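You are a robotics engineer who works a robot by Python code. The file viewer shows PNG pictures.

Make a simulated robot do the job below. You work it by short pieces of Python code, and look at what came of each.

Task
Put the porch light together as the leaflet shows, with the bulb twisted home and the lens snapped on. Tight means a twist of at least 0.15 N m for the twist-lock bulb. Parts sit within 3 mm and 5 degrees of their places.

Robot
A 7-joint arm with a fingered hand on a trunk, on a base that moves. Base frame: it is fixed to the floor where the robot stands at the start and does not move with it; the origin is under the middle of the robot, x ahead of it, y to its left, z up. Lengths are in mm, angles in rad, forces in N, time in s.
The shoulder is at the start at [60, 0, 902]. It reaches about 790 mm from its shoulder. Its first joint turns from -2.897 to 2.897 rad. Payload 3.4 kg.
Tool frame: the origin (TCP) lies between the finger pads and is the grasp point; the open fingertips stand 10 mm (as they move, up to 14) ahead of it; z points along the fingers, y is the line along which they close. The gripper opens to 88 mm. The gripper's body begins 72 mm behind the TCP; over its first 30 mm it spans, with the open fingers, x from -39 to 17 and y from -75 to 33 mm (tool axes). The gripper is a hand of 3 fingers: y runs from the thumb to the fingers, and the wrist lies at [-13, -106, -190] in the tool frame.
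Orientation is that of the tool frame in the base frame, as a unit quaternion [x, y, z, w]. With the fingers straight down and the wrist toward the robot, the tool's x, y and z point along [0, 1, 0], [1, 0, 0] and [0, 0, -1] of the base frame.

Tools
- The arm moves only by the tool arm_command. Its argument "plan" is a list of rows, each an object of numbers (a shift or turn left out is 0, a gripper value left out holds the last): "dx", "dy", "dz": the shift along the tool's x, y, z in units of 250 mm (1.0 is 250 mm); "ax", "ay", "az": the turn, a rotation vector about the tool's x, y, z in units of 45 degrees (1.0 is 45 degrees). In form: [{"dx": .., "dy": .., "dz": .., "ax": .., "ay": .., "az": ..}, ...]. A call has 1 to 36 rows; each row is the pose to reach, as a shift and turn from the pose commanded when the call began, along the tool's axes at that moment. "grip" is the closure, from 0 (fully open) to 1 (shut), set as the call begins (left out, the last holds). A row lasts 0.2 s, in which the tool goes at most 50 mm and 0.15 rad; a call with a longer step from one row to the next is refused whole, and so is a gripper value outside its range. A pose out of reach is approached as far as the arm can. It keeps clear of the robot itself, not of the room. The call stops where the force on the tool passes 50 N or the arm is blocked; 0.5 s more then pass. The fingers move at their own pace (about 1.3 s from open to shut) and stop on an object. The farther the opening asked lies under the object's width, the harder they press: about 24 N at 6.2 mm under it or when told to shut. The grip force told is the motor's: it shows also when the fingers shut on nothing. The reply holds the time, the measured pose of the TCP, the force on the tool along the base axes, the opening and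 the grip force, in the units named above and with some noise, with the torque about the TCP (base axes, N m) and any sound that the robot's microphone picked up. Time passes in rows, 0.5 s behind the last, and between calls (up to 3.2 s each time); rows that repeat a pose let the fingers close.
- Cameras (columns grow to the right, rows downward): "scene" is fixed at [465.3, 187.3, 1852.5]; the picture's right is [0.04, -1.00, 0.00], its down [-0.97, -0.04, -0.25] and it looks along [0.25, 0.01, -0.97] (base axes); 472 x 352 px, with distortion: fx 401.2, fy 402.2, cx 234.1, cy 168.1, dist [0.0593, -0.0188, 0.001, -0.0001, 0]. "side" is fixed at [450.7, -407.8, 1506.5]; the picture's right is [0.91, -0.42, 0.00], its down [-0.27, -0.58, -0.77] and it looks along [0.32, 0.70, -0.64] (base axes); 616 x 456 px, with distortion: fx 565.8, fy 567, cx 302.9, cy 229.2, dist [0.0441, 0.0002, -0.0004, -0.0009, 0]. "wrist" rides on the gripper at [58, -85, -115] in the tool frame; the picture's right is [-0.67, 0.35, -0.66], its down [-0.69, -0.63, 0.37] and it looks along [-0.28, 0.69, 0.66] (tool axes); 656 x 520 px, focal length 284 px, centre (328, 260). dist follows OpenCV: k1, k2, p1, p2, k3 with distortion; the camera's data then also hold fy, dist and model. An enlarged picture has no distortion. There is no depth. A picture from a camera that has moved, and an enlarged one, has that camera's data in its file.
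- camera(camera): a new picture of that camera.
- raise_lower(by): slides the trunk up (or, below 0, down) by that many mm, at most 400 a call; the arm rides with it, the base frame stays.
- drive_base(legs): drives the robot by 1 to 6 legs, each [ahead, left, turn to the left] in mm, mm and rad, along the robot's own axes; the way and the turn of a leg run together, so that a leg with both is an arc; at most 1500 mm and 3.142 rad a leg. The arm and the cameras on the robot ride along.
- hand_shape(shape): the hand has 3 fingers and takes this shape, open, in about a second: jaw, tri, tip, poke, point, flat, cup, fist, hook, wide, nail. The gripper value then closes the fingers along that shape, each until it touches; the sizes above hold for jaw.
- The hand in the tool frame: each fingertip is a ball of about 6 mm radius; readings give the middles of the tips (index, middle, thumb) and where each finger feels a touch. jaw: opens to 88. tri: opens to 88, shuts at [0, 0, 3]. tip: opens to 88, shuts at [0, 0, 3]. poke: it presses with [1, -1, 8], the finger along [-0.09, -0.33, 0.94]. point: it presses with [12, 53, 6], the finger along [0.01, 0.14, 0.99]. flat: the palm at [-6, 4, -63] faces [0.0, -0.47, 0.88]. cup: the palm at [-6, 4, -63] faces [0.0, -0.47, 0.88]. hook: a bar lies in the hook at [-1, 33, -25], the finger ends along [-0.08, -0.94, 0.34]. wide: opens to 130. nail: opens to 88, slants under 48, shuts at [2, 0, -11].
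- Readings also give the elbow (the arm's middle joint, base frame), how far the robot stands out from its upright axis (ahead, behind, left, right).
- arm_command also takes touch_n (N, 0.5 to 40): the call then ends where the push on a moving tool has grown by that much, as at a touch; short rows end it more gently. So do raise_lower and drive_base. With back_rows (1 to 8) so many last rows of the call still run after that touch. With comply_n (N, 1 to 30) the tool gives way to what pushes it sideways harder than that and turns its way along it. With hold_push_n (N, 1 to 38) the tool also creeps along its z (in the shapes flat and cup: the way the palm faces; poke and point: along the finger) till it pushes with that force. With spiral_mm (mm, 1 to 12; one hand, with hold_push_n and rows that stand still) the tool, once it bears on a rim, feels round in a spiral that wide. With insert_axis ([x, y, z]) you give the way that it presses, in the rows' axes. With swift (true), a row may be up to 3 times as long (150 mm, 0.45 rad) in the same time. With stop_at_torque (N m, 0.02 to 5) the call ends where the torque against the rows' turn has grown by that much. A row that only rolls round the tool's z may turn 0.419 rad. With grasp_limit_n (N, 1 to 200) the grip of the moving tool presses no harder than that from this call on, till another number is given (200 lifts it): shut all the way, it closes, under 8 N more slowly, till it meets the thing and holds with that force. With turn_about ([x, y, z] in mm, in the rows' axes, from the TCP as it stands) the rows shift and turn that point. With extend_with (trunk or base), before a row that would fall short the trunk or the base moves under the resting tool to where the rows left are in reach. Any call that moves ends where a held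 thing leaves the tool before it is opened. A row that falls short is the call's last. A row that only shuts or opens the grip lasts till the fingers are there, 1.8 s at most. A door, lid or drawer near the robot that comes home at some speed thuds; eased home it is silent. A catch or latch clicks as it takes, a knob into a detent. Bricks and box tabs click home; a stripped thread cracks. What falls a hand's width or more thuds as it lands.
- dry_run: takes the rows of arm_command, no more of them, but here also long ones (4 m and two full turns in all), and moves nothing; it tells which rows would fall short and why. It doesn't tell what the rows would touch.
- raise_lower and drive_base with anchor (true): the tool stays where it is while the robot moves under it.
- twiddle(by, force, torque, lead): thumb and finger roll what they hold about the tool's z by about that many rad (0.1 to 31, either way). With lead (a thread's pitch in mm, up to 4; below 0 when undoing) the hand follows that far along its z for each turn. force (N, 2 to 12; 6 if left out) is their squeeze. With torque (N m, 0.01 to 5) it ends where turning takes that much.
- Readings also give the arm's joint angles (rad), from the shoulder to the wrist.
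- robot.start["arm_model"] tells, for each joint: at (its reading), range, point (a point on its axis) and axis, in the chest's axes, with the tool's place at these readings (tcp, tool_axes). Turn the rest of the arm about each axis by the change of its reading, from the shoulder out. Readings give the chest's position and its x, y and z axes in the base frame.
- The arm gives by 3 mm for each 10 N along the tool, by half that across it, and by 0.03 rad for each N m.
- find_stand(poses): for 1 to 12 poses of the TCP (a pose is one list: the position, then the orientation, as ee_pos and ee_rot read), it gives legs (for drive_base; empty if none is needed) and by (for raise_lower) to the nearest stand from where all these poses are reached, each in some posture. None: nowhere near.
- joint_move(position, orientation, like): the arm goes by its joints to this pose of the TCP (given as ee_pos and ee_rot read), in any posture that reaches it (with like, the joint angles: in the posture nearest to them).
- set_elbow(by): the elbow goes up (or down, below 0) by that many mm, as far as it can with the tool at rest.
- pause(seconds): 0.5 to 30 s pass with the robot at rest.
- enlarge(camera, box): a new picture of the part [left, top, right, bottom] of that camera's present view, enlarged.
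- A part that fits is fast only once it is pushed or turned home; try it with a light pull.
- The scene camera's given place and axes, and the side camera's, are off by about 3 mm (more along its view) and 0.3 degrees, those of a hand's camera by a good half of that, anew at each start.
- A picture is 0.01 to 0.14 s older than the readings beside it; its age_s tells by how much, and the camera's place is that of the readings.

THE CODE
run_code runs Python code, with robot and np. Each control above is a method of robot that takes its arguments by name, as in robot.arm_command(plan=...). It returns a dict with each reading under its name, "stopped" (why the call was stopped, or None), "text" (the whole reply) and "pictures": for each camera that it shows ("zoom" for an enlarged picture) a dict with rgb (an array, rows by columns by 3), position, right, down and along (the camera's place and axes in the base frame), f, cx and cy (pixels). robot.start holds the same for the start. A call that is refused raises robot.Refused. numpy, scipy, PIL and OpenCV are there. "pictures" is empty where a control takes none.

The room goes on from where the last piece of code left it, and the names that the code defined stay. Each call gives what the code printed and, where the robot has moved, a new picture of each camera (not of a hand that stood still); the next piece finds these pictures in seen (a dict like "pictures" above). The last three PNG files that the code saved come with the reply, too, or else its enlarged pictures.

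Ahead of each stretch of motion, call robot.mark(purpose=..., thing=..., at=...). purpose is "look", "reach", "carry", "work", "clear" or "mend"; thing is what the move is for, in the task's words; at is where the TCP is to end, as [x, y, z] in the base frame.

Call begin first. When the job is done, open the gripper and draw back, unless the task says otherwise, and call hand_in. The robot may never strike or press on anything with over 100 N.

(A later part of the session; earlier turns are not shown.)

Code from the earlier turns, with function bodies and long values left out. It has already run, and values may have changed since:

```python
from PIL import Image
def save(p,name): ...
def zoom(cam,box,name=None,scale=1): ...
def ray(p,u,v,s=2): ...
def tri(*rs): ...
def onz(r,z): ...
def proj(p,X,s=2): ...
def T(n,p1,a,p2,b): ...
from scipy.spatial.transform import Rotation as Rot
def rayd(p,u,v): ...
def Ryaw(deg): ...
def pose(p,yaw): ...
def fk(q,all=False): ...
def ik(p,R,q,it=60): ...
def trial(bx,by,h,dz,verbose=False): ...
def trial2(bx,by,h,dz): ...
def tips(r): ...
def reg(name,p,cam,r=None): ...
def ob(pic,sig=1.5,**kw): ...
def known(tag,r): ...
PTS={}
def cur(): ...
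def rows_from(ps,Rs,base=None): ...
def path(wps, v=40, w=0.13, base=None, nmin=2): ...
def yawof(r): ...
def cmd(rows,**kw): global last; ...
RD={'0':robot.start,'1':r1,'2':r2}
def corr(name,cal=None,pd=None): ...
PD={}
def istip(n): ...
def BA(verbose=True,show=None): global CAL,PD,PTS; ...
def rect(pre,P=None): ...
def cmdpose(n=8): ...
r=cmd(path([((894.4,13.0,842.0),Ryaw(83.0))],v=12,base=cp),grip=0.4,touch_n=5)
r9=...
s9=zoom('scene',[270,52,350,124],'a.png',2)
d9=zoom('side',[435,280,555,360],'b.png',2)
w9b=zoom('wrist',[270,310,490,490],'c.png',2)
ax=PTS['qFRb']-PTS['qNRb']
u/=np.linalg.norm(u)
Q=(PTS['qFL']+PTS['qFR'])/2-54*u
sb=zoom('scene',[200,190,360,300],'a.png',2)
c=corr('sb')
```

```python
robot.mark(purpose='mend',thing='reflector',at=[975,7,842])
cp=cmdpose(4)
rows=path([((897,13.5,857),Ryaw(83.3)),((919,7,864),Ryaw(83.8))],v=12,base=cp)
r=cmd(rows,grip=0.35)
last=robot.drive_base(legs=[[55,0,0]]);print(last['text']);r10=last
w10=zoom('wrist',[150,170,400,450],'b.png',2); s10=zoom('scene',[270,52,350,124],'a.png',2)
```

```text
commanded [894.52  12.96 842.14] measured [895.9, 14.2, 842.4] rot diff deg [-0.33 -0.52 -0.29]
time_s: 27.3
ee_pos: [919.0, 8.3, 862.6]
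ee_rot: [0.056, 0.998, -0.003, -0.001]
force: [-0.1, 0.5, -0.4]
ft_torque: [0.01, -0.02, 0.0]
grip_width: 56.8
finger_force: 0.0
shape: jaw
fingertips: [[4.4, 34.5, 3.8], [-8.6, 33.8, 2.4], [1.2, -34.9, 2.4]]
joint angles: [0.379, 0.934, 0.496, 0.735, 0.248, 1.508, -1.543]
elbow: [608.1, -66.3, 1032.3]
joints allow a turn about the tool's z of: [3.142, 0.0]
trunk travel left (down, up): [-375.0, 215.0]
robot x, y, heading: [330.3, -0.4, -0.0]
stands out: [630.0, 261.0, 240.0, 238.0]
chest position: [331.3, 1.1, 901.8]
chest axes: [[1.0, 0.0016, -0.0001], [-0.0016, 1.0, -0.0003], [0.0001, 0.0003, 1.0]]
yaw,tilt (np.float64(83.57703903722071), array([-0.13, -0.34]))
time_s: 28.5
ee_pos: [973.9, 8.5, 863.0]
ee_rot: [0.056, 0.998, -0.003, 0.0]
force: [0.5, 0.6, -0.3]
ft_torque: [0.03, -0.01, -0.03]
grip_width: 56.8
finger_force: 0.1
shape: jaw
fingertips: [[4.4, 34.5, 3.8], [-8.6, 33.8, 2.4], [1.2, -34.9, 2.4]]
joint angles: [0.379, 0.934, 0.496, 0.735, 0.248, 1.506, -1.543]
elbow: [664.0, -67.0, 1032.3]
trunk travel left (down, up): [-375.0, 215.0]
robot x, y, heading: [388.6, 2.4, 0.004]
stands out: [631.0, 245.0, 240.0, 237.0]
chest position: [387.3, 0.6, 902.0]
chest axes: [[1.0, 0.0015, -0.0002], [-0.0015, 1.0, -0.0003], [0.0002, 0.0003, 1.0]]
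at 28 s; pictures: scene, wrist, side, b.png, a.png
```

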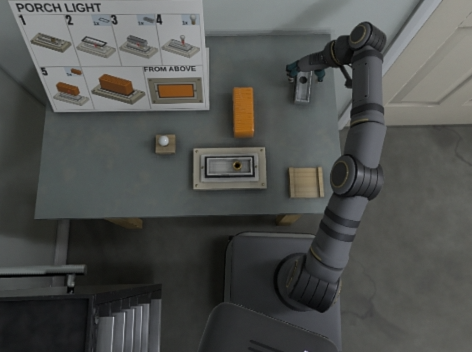

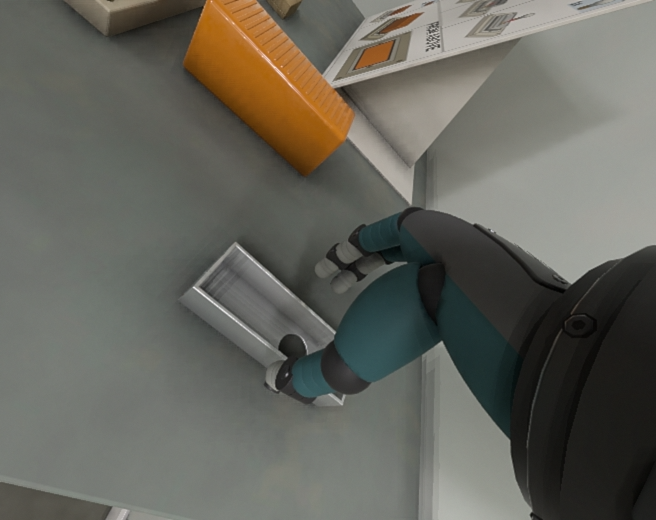

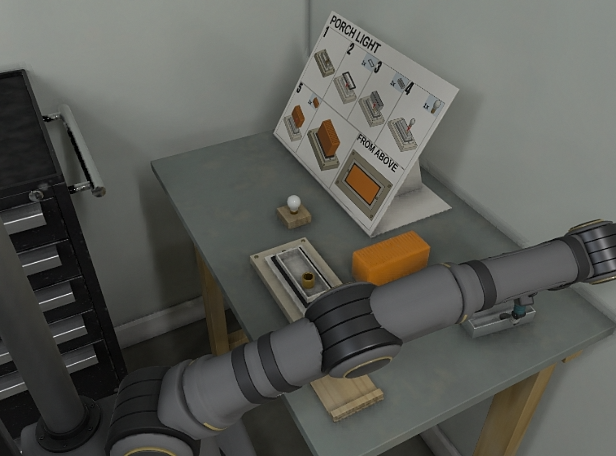

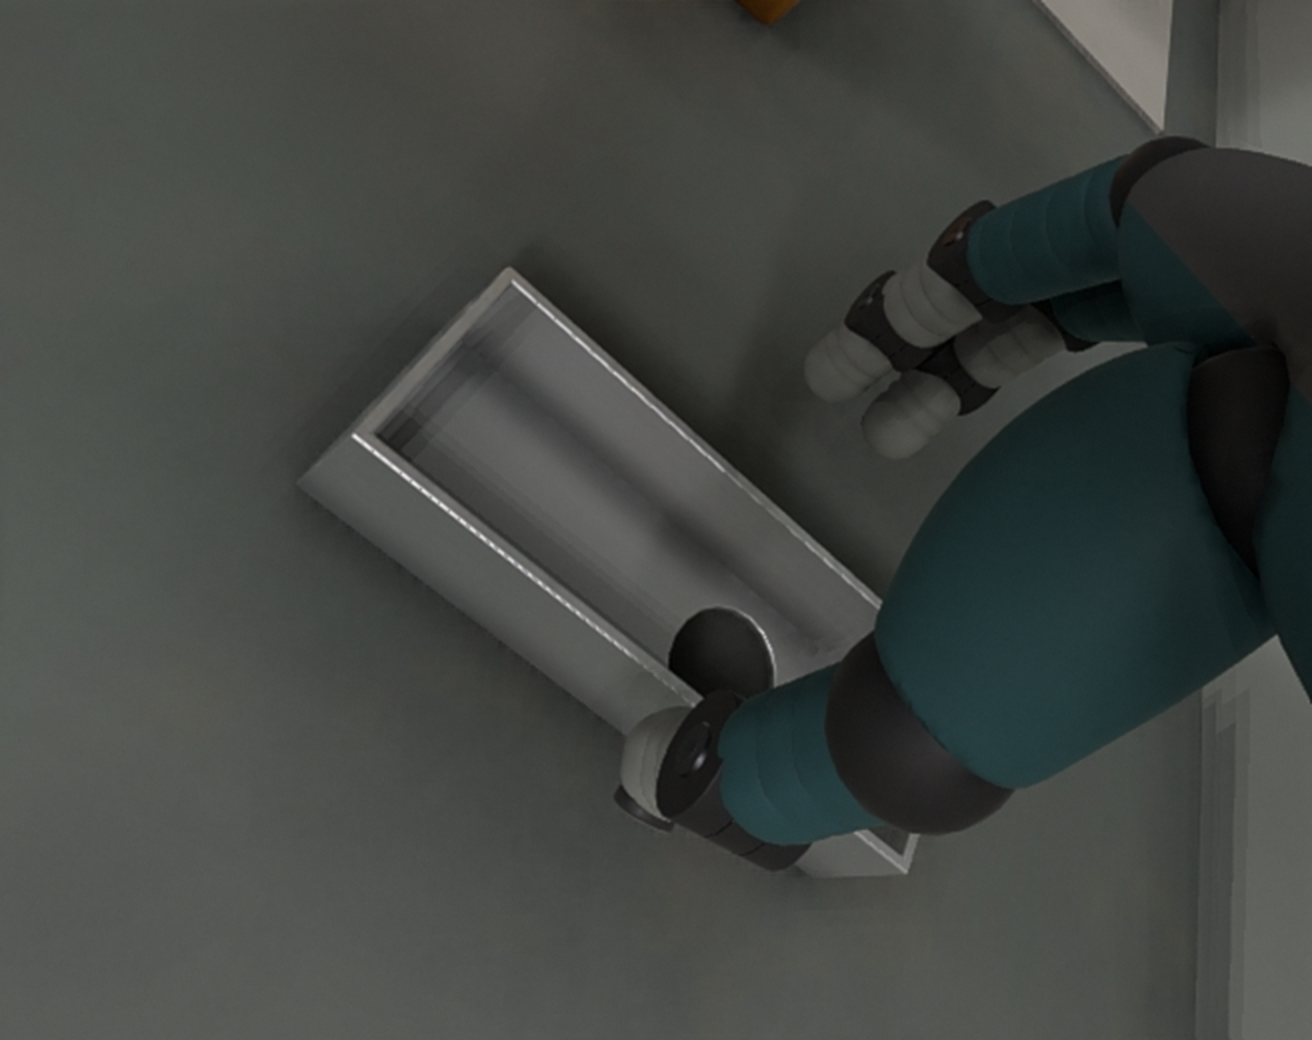

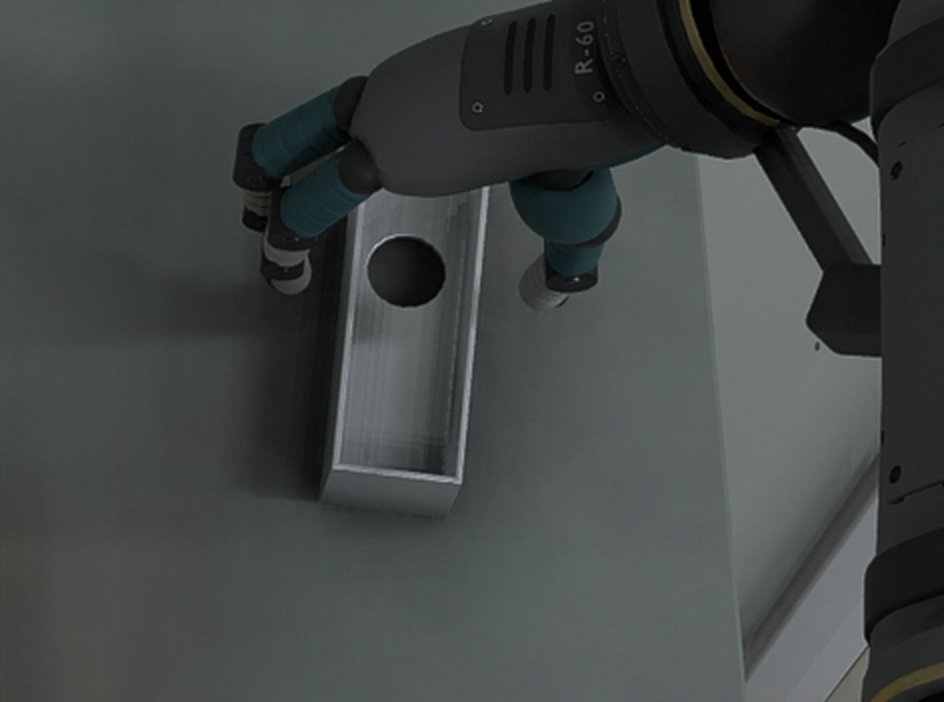

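```python
RD['10']=r10;reg('s10',s10,'scene');reg('w10',w10,'wrist','10')
ob('s10',qNL=(332,467),qNR=(462,481));ob('s10',4,t10=(545,284));ob('w10',2.5,qNL=(510,266),qNR=(351,434),qFR=(906,875),qNRb=(297,483))
BA(show='q');Q=rect('q');Qt=Q-PD['10'][:3];print(Qt)
cp=cmdpose(6)
wq=(PTS['qFL']+PTS['qFR']-PTS['qNL']-PTS['qNR']);yq=np.degrees(np.arctan2(wq[1],wq[0]))+90
if np.linalg.norm(Qt[:2]-[974.6,6.7])<4:
    r11=cmd(path([((Qt[0]-1,Qt[1],Qt[2]-3.5),Ryaw(yq))],v=7,base=cp),grip=0.45,touch_n=4)
    w11=zoom('wrist',[150,170,400,450],'b.png',2); s11=zoom('scene',[270,52,350,124],'a.png',2)
```

```text
{'scene': array([-0.47,  0.49, -4.25,  1.1 ,  6.76,  2.42]), 'side': array([ 0.37, -1.09, -4.98,  0.55, -1.63, -0.54]), 'wrist': array([-0.06, -0.79, -0.84,  0.72,  1.48,  2.76])}
{'0': array([-0.16, -0.46, -0.01,  1.52, -1.95,  0.74]), '1': array([ 0.71, -0.67,  0.43, -1.35,  2.41, -0.18]), '2': array([-0.79, -0.34, -0.28, -0.42, -0.54, -1.68]), '4': array([ 0.71,  0.36, -0.37,  0.38, -0.36, -1.14]), '5': array([-1.12, -0.57, -0.49, -0.09,  0.17, -0.47]), '3': array([ 0.03,  0.83,  0.17, -0.16, -0.33,  0.2 ]), '8': array([-0.21,  0.09, -0.06,  0.75,  0.57, -0.15]), '9': array([ 0.45,  0.44, -0.28, -0.15,  0.17,  1.05]), '10': array([ 0.35,  0.31,  0.52,  0.04, -0.01,  0.33])}
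qFL [1030.31   18.83  843.18] [0.97 0.68 1.03]
qFR [1026.63  -17.04  843.31] [0.96 0.64 0.99]
qFRb [1025.48  -17.29  820.79] [1.25 0.8  1.27]
qNL [923.01  29.71 842.77] [0.68 0.62 1.03]
qNR [919.57  -6.47 843.32] [0.68 0.61 1.1 ]
qNRb [919.71  -6.21 819.5 ] [0.75 0.69 1.11]
res s_base wNL [-0.31  2.88]
res w_base1 sR [-0.03 -3.59]
res d_hand2 i2 [ 7.53 -1.95]
res w2a i2 [14.66  1.18]
res w8 m8 [-12.36  -0.91]
res s10 t10 [-3.53  7.09]
q c [974.88   6.26 843.14] L [ 3.56 36.02 -0.33] 36.2 W [107.18 -10.73   0.2 ] 107.71 yaw -5.65 -5.71
[974.54   5.95 842.63]
commanded [974.16   7.87 862.25] measured [973.9, 8.5, 863.0] rot diff deg [-0.83  0.25  1.02]
time_s: 30.0
ee_pos: [973.4, 6.3, 839.8]
ee_rot: [0.051, 0.999, 0.001, -0.001]
force: [-0.3, -0.6, -0.2]
ft_torque: [0.0, 0.0, -0.01]
grip_width: 48.8
finger_force: 0.1
shape: jaw
fingertips: [[4.9, 30.2, 3.5], [-9.1, 29.8, 3.2], [-0.6, -30.7, 2.7]]
joint angles: [0.4, 0.942, 0.497, 0.805, 0.251, 1.454, -1.588]
elbow: [663.3, -71.2, 1031.5]
joints allow a turn about the tool's z of: [3.316, -0.175]
trunk travel left (down, up): [-375.0, 215.0]
robot x, y, heading: [388.6, 2.4, 0.004]
stands out: [632.0, 245.0, 240.0, 237.0]
chest position: [387.2, 0.5, 902.0]
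chest axes: [[1.0, 0.0015, -0.0001], [-0.0015, 1.0, -0.0003], [0.0001, 0.0003, 1.0]]
yaw,tilt (np.float64(84.1549407367452), array([-0.11,  0.12]))
at 30 s; pictures: scene, wrist, side, b.png, a.png
```

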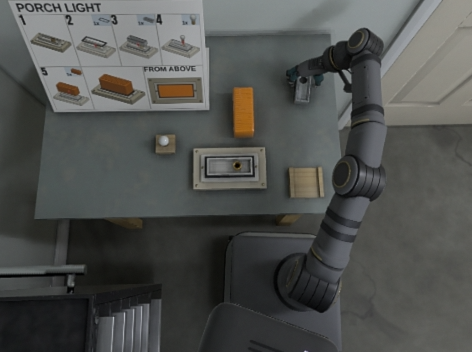

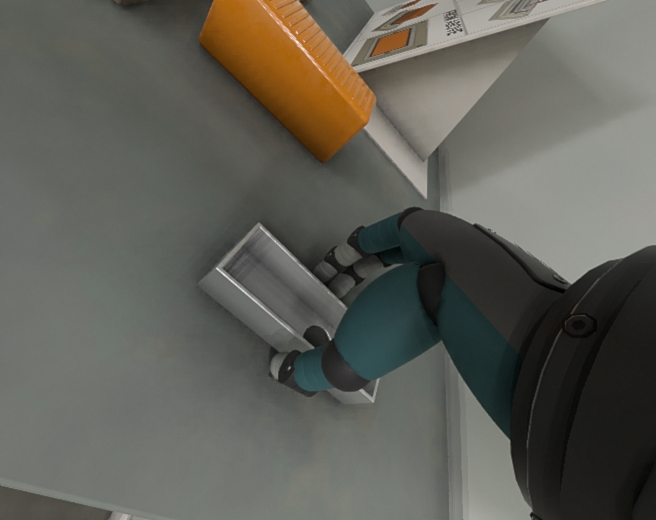

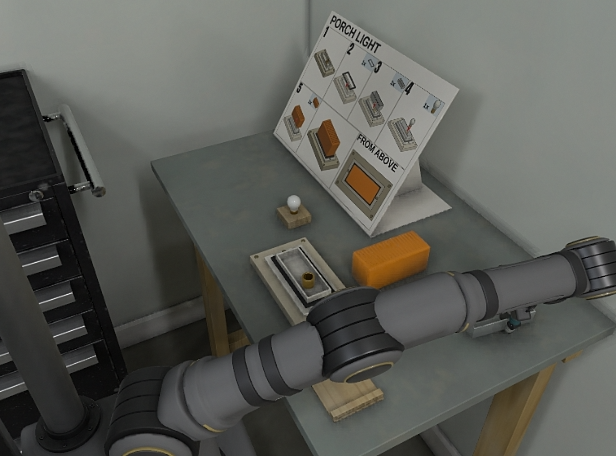

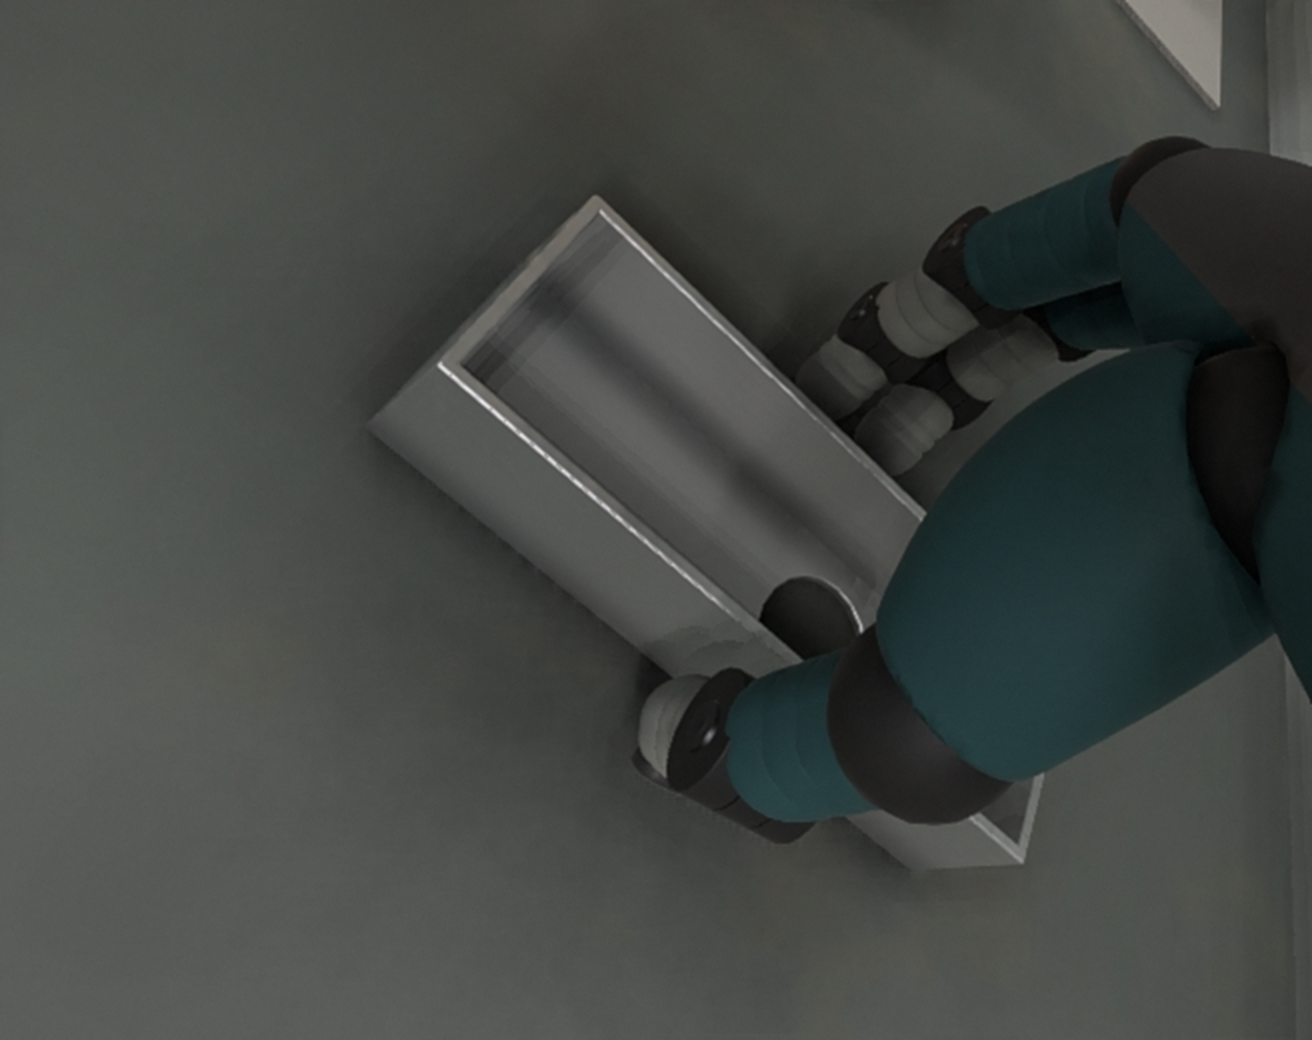

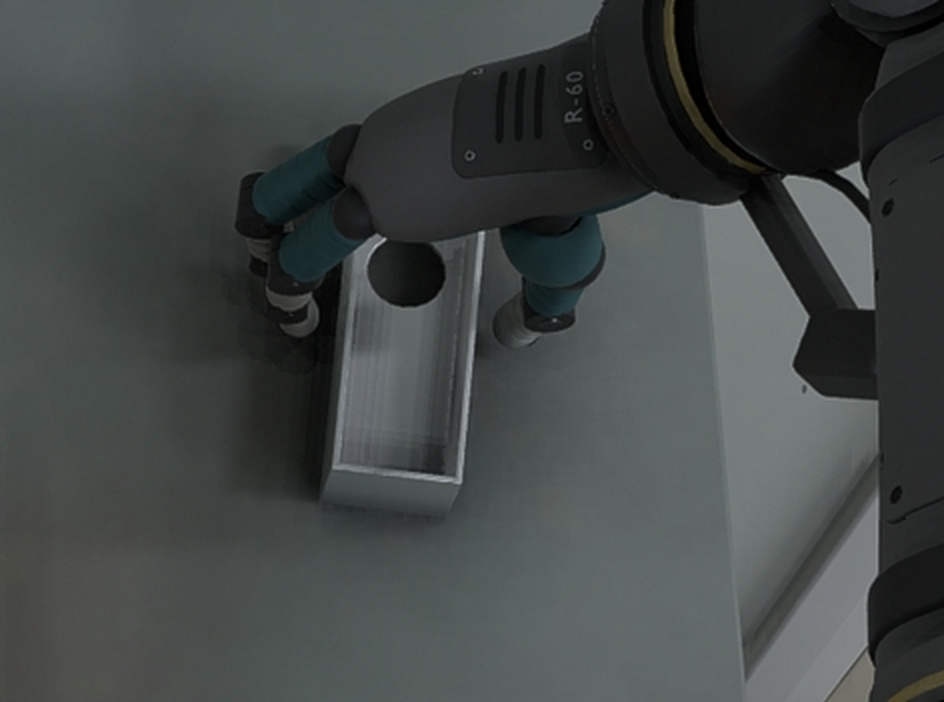

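```python
r12=cmd([{}],grip=0.68,grasp_limit_n=6)
w12=zoom('wrist',[150,170,400,450],'b.png',2)
```

```text
time_s: 31.3
ee_pos: [973.5, 6.3, 839.8]
ee_rot: [0.051, 0.999, 0.001, 0.0]
force: [0.1, -0.1, 0.7]
mean force: [-0.09, 0.11, 0.17]
ft_torque: [0.0, 0.01, 0.01]
grip_width: 30.8
finger_force: 5.8
shape: jaw
fingertips: [[5.2, 20.5, 4.1], [-9.3, 20.3, 3.6], [-0.4, -24.5, 2.8]]
touch: [[5.9, 16.9, 4.0], [-9.1, 17.8, 2.4], [-0.3, -19.9, 2.9]]
joint angles: [0.401, 0.942, 0.499, 0.805, 0.253, 1.452, -1.588]
elbow: [663.3, -71.2, 1031.5]
joints allow a turn about the tool's z of: [3.316, -0.175]
trunk travel left (down, up): [-375.0, 215.0]
robot x, y, heading: [388.6, 2.4, 0.004]
stands out: [632.0, 245.0, 240.0, 237.0]
chest position: [387.2, 0.6, 902.0]
chest axes: [[1.0, 0.0015, -0.0001], [-0.0015, 1.0, -0.0003], [0.0001, 0.0003, 1.0]]
yaw,tilt (np.float64(84.15504883264207), array([0.01, 0.11]))
at 31 s; pictures: scene, wrist, side, b.png
```

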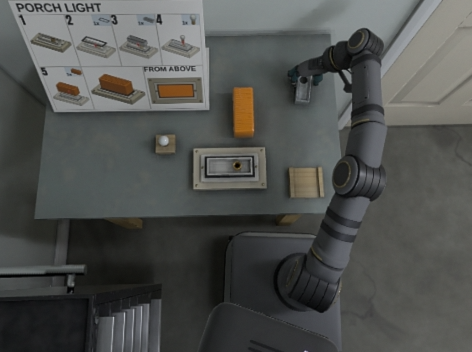

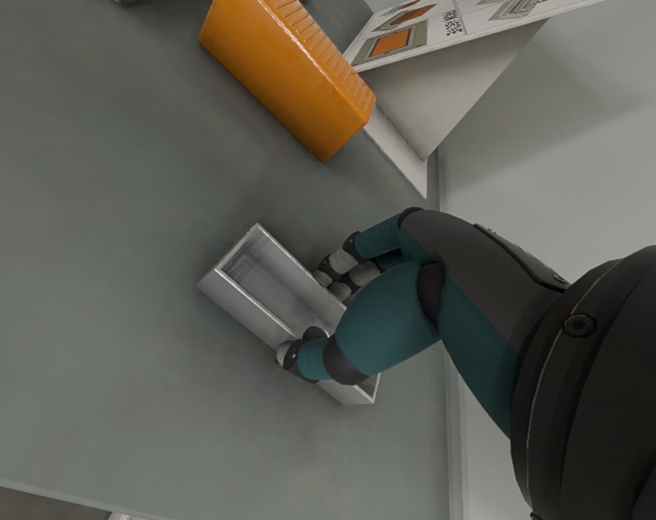

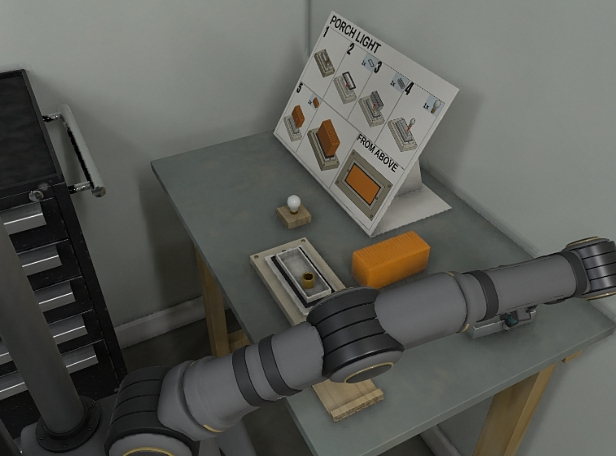

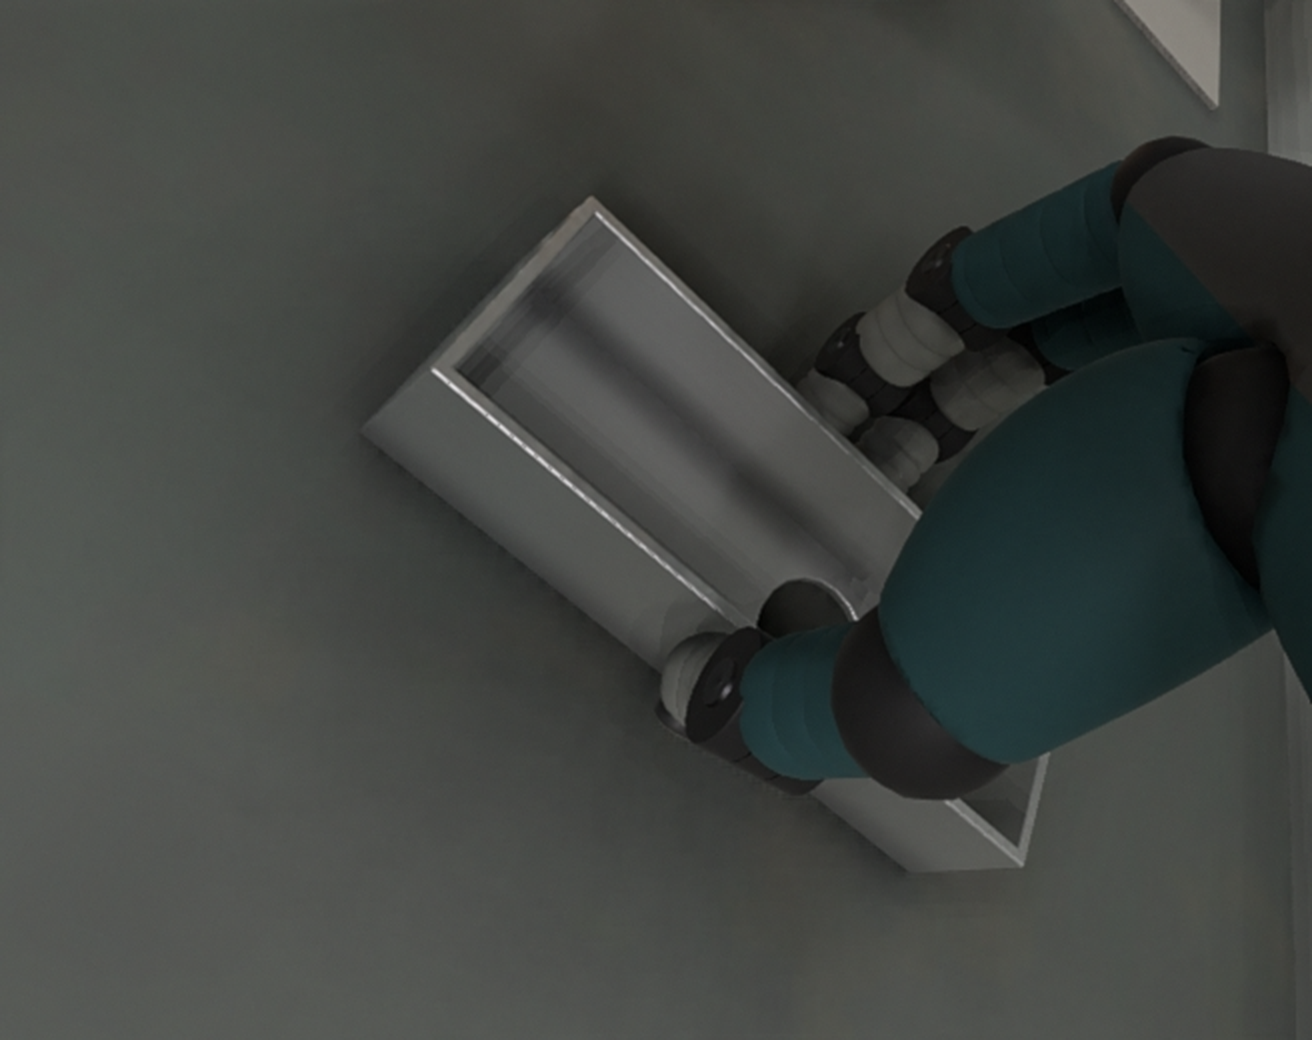

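```python
W=rect('w');cp=cmdpose(5)
T0=np.array([W[0]+1.2,W[1]+1.3,886])
rows=path([((968,7,866),Ryaw(83)),((850,70,918),Ryaw(45)),((738,192,912),Ryaw(6)),((T0[0],T0[1],896),Ryaw(3.1)),(T0,Ryaw(3.1))],v=32,base=cp)
rows+= [rows[-1]]
t=robot.dry_run(plan=rows)['text'];print(len(rows),t)
if 'every row is in reach' in t:
    robot.mark(purpose='carry',thing='reflector',at=[729,204,865])
    r13=cmd(rows)
    d13=zoom('side',[250,225,365,315],'a.png',2); w13=zoom('wrist',[130,170,410,450],'b.png',2); s13=zoom('scene',[188,135,272,198],'c.png',2)
```

```text
w c [727.82 202.52 856.18] L [ -6.2  114.83  -0.35] 115.0 W [42.68  1.99  0.57] 42.73 yaw 3.09 2.67
commanded [973.25   6.7  839.26] measured [973.5, 6.3, 839.8] rot diff deg [ 0.35 -0.   -0.43]
16 every row is in reach
fingertips at the last pose, as now bent (base frame): [[749.0, 209.0, 882.0], [750.0, 195.0, 883.0], [705.0, 202.0, 882.0]]
time_s: 36.5
ee_pos: [727.5, 202.1, 887.0]
ee_rot: [0.686, 0.728, -0.002, 0.001]
force: [0.4, -0.6, -0.6]
ft_torque: [-0.03, 0.02, -0.01]
grip_width: 30.9
finger_force: 6.0
shape: jaw
fingertips: [[4.8, 19.7, 4.5], [-9.3, 20.3, 3.6], [0.0, -24.0, 2.2]]
touch: [[4.8, 14.9, 3.9], [-8.7, 17.4, 2.7], [-0.2, -19.4, 2.0]]
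joint angles: [0.312, -0.559, 0.881, 2.258, 0.152, 0.686, 0.463]
elbow: [340.7, 64.0, 1133.9]
joints allow a turn about the tool's z of: [0.0, -3.665]
trunk travel left (down, up): [-375.0, 215.0]
robot x, y, heading: [388.6, 2.4, 0.004]
stands out: [394.0, 245.0, 273.0, 237.0]
chest position: [386.8, 2.4, 901.0]
chest axes: [[1.0, 0.0015, 0.0008], [-0.0015, 1.0, -0.0009], [-0.0008, 0.0009, 1.0]]
yaw,tilt (np.float64(3.4025241315617714), array([-0.07, -0.25]))
at 37 s; pictures: scene, wrist, side, a.png, b.png, c.png
```

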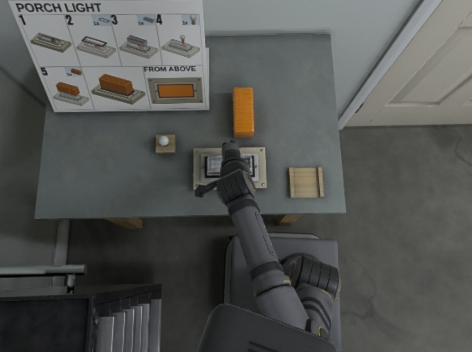

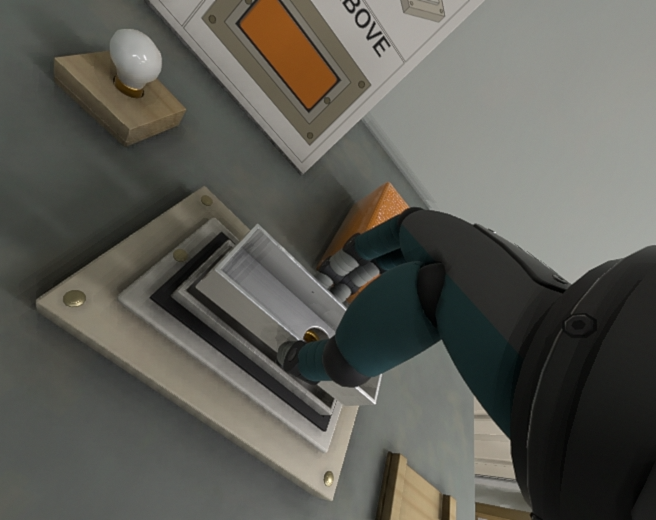

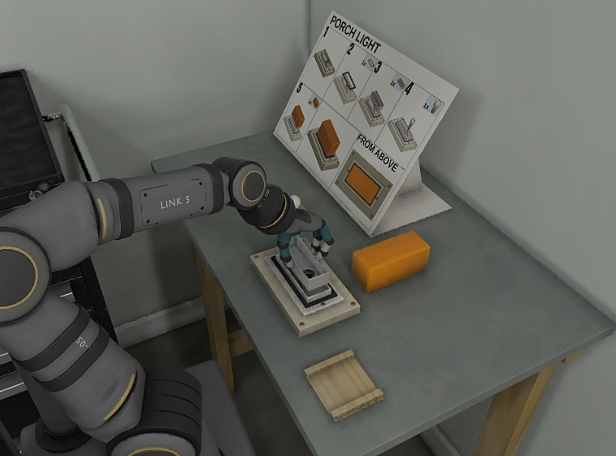

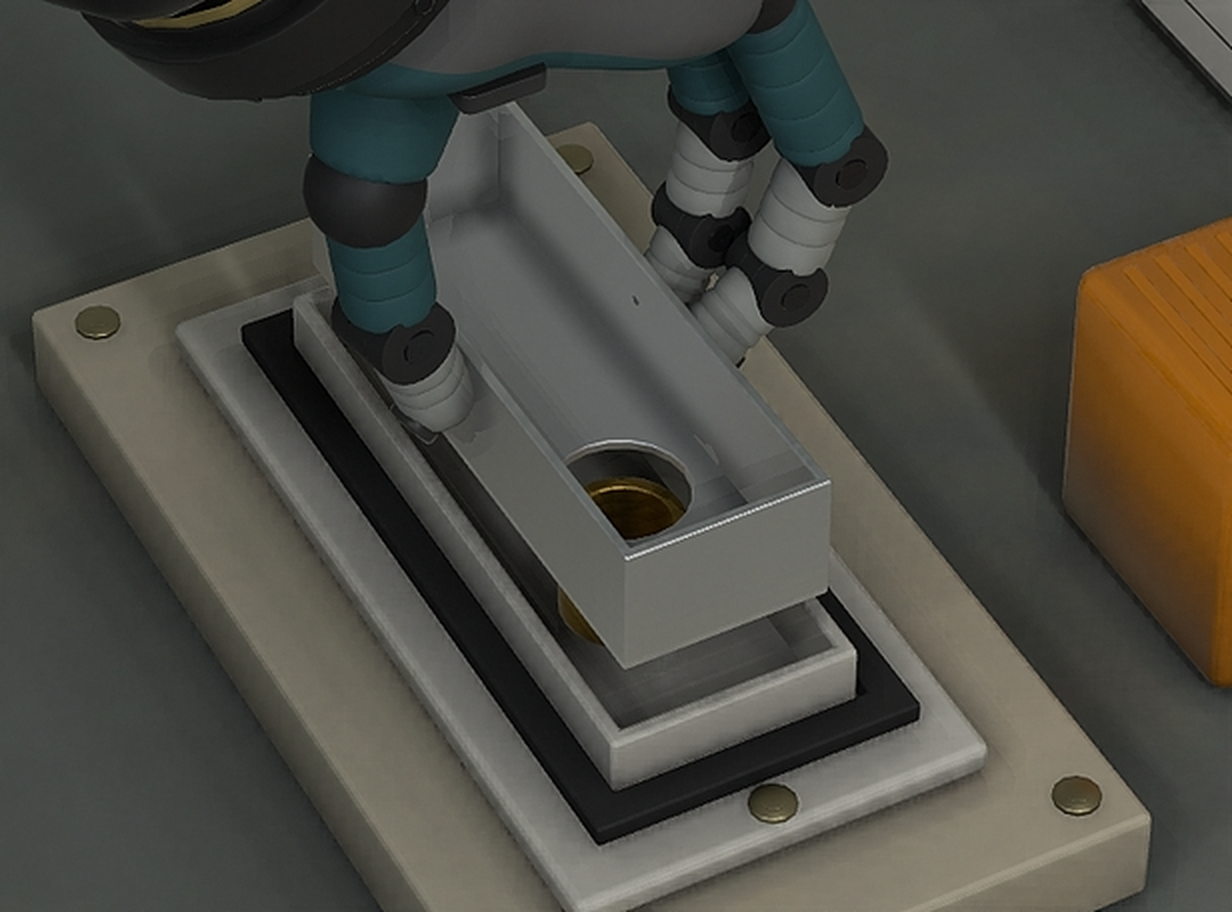

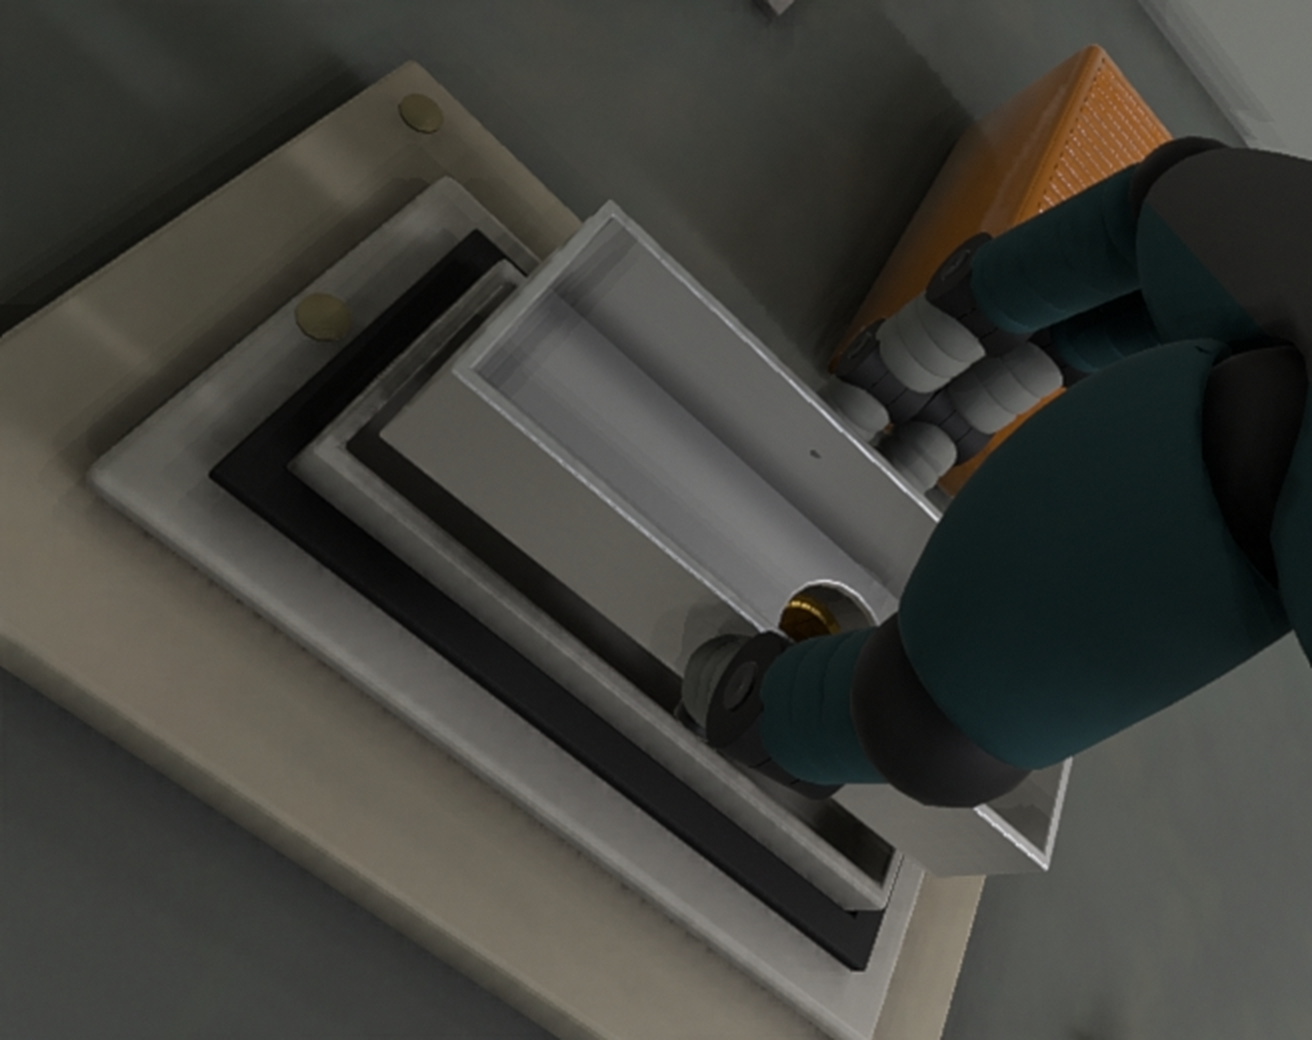

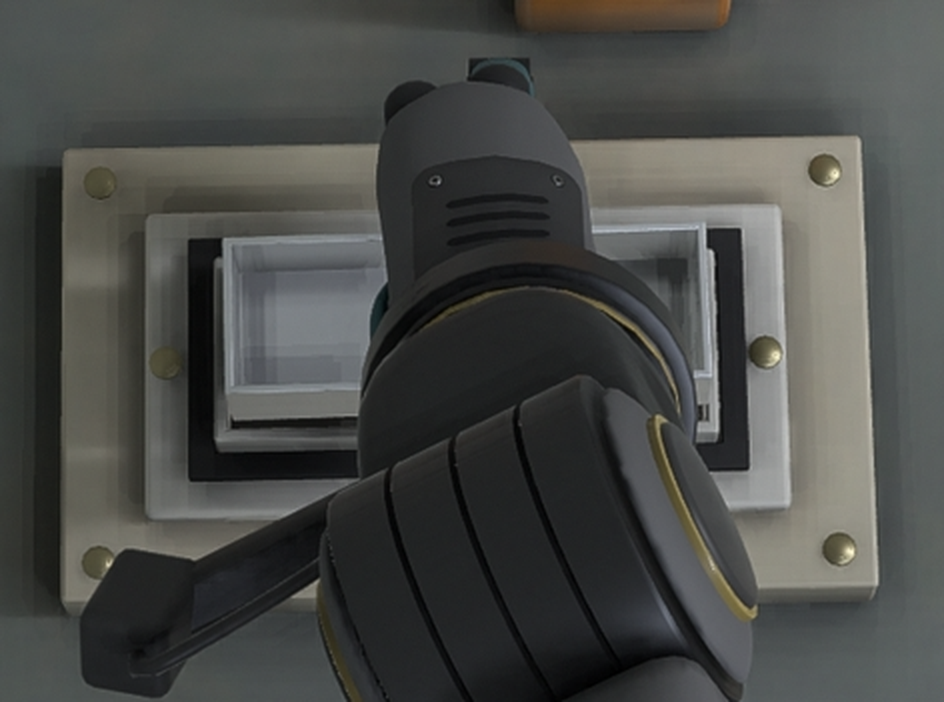

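```python
RD['13']=r13;reg('d13',d13,'side');reg('s13',s13,'scene');reg('w13',w13,'wrist','13')
ob('s13',uFL=(222,238),uNL=(224,392),uFR=(705,223),uNR=(711,376))
ob('d13',uFR=(831,481),uNR=(626,559),uNRb=(625,668),uFRb=(829,591),sNL=(97,321),sFR=(1077,794),sR=(773,802),wNR=(613,741),wFR=(857,650))
ob('w13',2.5,uFL=(611,201),uNL=(452,371),uNR=(1048,870),uNRb=(931,876),sFL=(421,113),sL=(323,316),wNR=(884,907))
BA(show='uw');U=rect('u');W=rect('w');Sc=rect('s')
print('bottom FR',onz(ray(corr('d13'),829,591),PTS['uFR'][2]-22),'NL',onz(ray(corr('w13'),379,436),PTS['uNL'][2]-22),onz(ray(corr('s13'),228,419),PTS['uNL'][2]-22))
cp=cmdpose(8)
```

```text
{'scene': array([-0.21,  0.53, -4.47,  1.13,  6.44,  2.39]), 'side': array([ 0.32, -0.95, -4.95,  0.7 , -1.62, -0.63]), 'wrist': array([-0.07, -0.87, -0.93,  0.47,  1.66,  2.66])}
{'0': array([-0.2 , -0.39, -0.08,  1.75, -2.02,  1.02]), '1': array([ 0.72, -0.58,  0.38, -1.11,  2.37, -0.03]), '2': array([-0.82, -0.32, -0.28, -0.42, -0.52, -1.74]), '4': array([ 0.69,  0.44, -0.43,  0.39, -0.36, -1.08]), '5': array([-1.14, -0.48, -0.54, -0.07,  0.17, -0.41]), '3': array([ 0.01,  0.87,  0.11, -0.16, -0.29,  0.23]), '8': array([-0.15,  0.17, -0.13,  0.75,  0.69, -0.14]), '9': array([ 0.44,  0.5 , -0.32, -0.16,  0.2 ,  1.08]), '10': array([ 0.4 ,  0.36,  0.5 ,  0.04, -0.01,  0.33]), '13': array([ 0.02, -0.48,  0.43, -0.73,  0.03, -0.67])}
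uFL [741.62 257.52 890.36] [0.74 0.52 1.22]
uFR [748.51 149.46 892.28] [0.49 0.52 0.72]
uNL [705.96 255.17 890.46] [0.82 0.52 1.71]
uNR [712.94 147.34 892.22] [0.46 0.49 0.62]
uNRb [712.86 147.43 868.39] [0.48 0.55 0.67]
wFL [746.06 261.05 856.34] [0.51 0.53 0.69]
wFR [752.39 146.13 856.54] [0.46 0.48 0.63]
wNL [703.4  259.02 855.53] [0.57 0.55 0.73]
wNR [709.58 144.31 856.2 ] [0.45 0.47 0.6 ]
res s_base wNL [-0.34  2.86]
res w_base1 sR [ 0.05 -3.63]
res d_hand2 i2 [ 7.53 -1.96]
res w2a i2 [14.54  1.45]
res w4 sR [-0.68 -4.94]
res w8 m8 [-12.47  -0.71]
res s10 t10 [-3.51  7.06]
u c [727.26 202.37 891.33] L [ -6.94 107.95  -1.84] 108.18 W [35.62  2.23 -0.02] 35.69 yaw 3.68 3.59
w c [727.86 202.63 856.15] L [ -6.25 114.81  -0.43] 114.98 W [42.73  1.92  0.57] 42.78 yaw 3.12 2.58
s c [727.9  202.79 838.18] L [ -9.37 171.74   0.2 ] 171.99 W [91.97  4.99 -0.11] 92.11 yaw 3.12 3.11
bottom FR [748.01 147.61 870.28] NL [704.82 254.81 868.46] [705.26 255.77 868.46]
commanded [729.13 203.08 886.07] measured [727.5, 202.1, 887.0] rot diff deg [-0.31 -0.71  0.09]
at 37 s; pictures: scene, wrist, side
```

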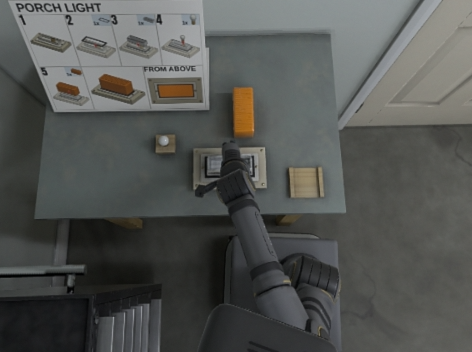

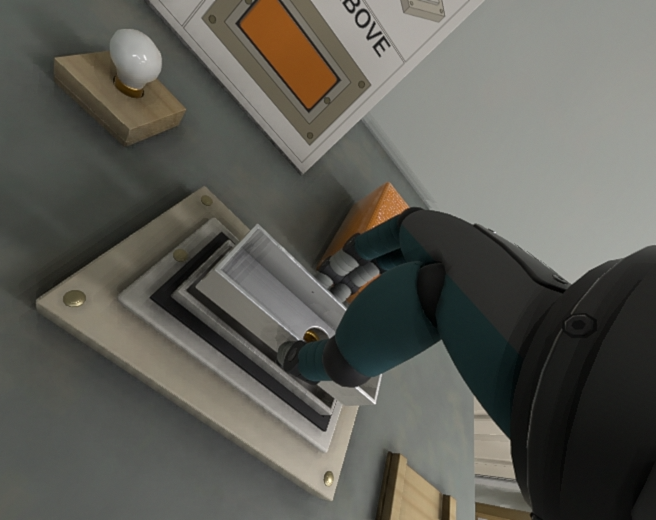

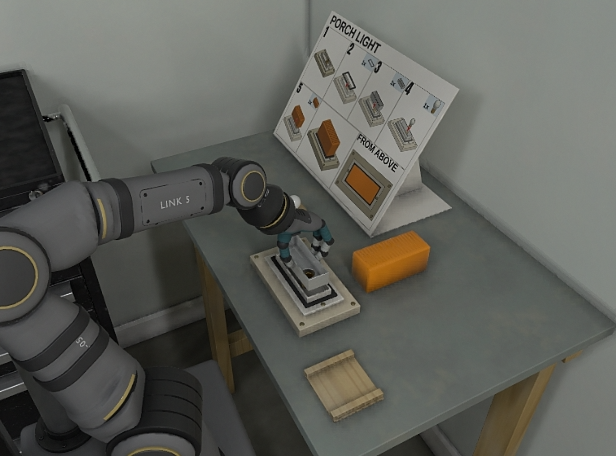

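```python
def rel(ds,dyaws=None):
    p0,R0=cur();dyaws=dyaws if dyaws is not None else [0]*len(ds)
    return rows_from([p0+np.array(d,float) for d in ds],[Rot.from_euler('z',y,degrees=True)*R0 for y in dyaws])
def brief(r): print(r['time_s'],r['ee_pos'],'yaw',yawof(r),'F',r['force'],r.get('mean force'),'T',r['ft_torque'],'w',r['grip_width'],r['finger_force'],r.get('touch'),r['stopped'],[l for l in r['text'].split('\n') if ':' not in l or 'sound' in l or 'hear' in l])
def go(rows,**kw):
    global last
    last=robot.arm_command(plan=rows,**kw);brief(last);return last
want=np.array([728.3,202.6])
r=go(rel([(0.6,0.4,-2.5),(0.7,0.45,-5)],[-0.4,-0.5]),touch_n=2)
e=want-np.array(r['ee_pos'][:2]);print('err',e)
if not r['stopped'] and np.abs(e).max()<0.7:
    dz=863.5-r['ee_pos'][2];n=7
    r=go(rel([(e[0]*.7,e[1]*.7,dz*(i+1)/n) for i in range(n)]),touch_n=2)
r14=r
d14=zoom('side',[250,225,365,315],'a.png',2); w14=zoom('wrist',[130,170,410,450],'b.png',2)
```

```text
37.5 [729.5, 204.3, 882.0] yaw (np.float64(2.9168120006866136), array([ 0.01, -0.32])) F [0.6, 0.6, -0.3] None T [0.01, -0.01, 0.01] w 30.9 5.8 [[5.0, 15.7, 4.1], [-9.8, 17.0, 2.7], [0.6, -19.8, 1.9]] None []
err [-1.2 -1.7]
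at 37 s; pictures: scene, wrist, side, a.png, b.png
```

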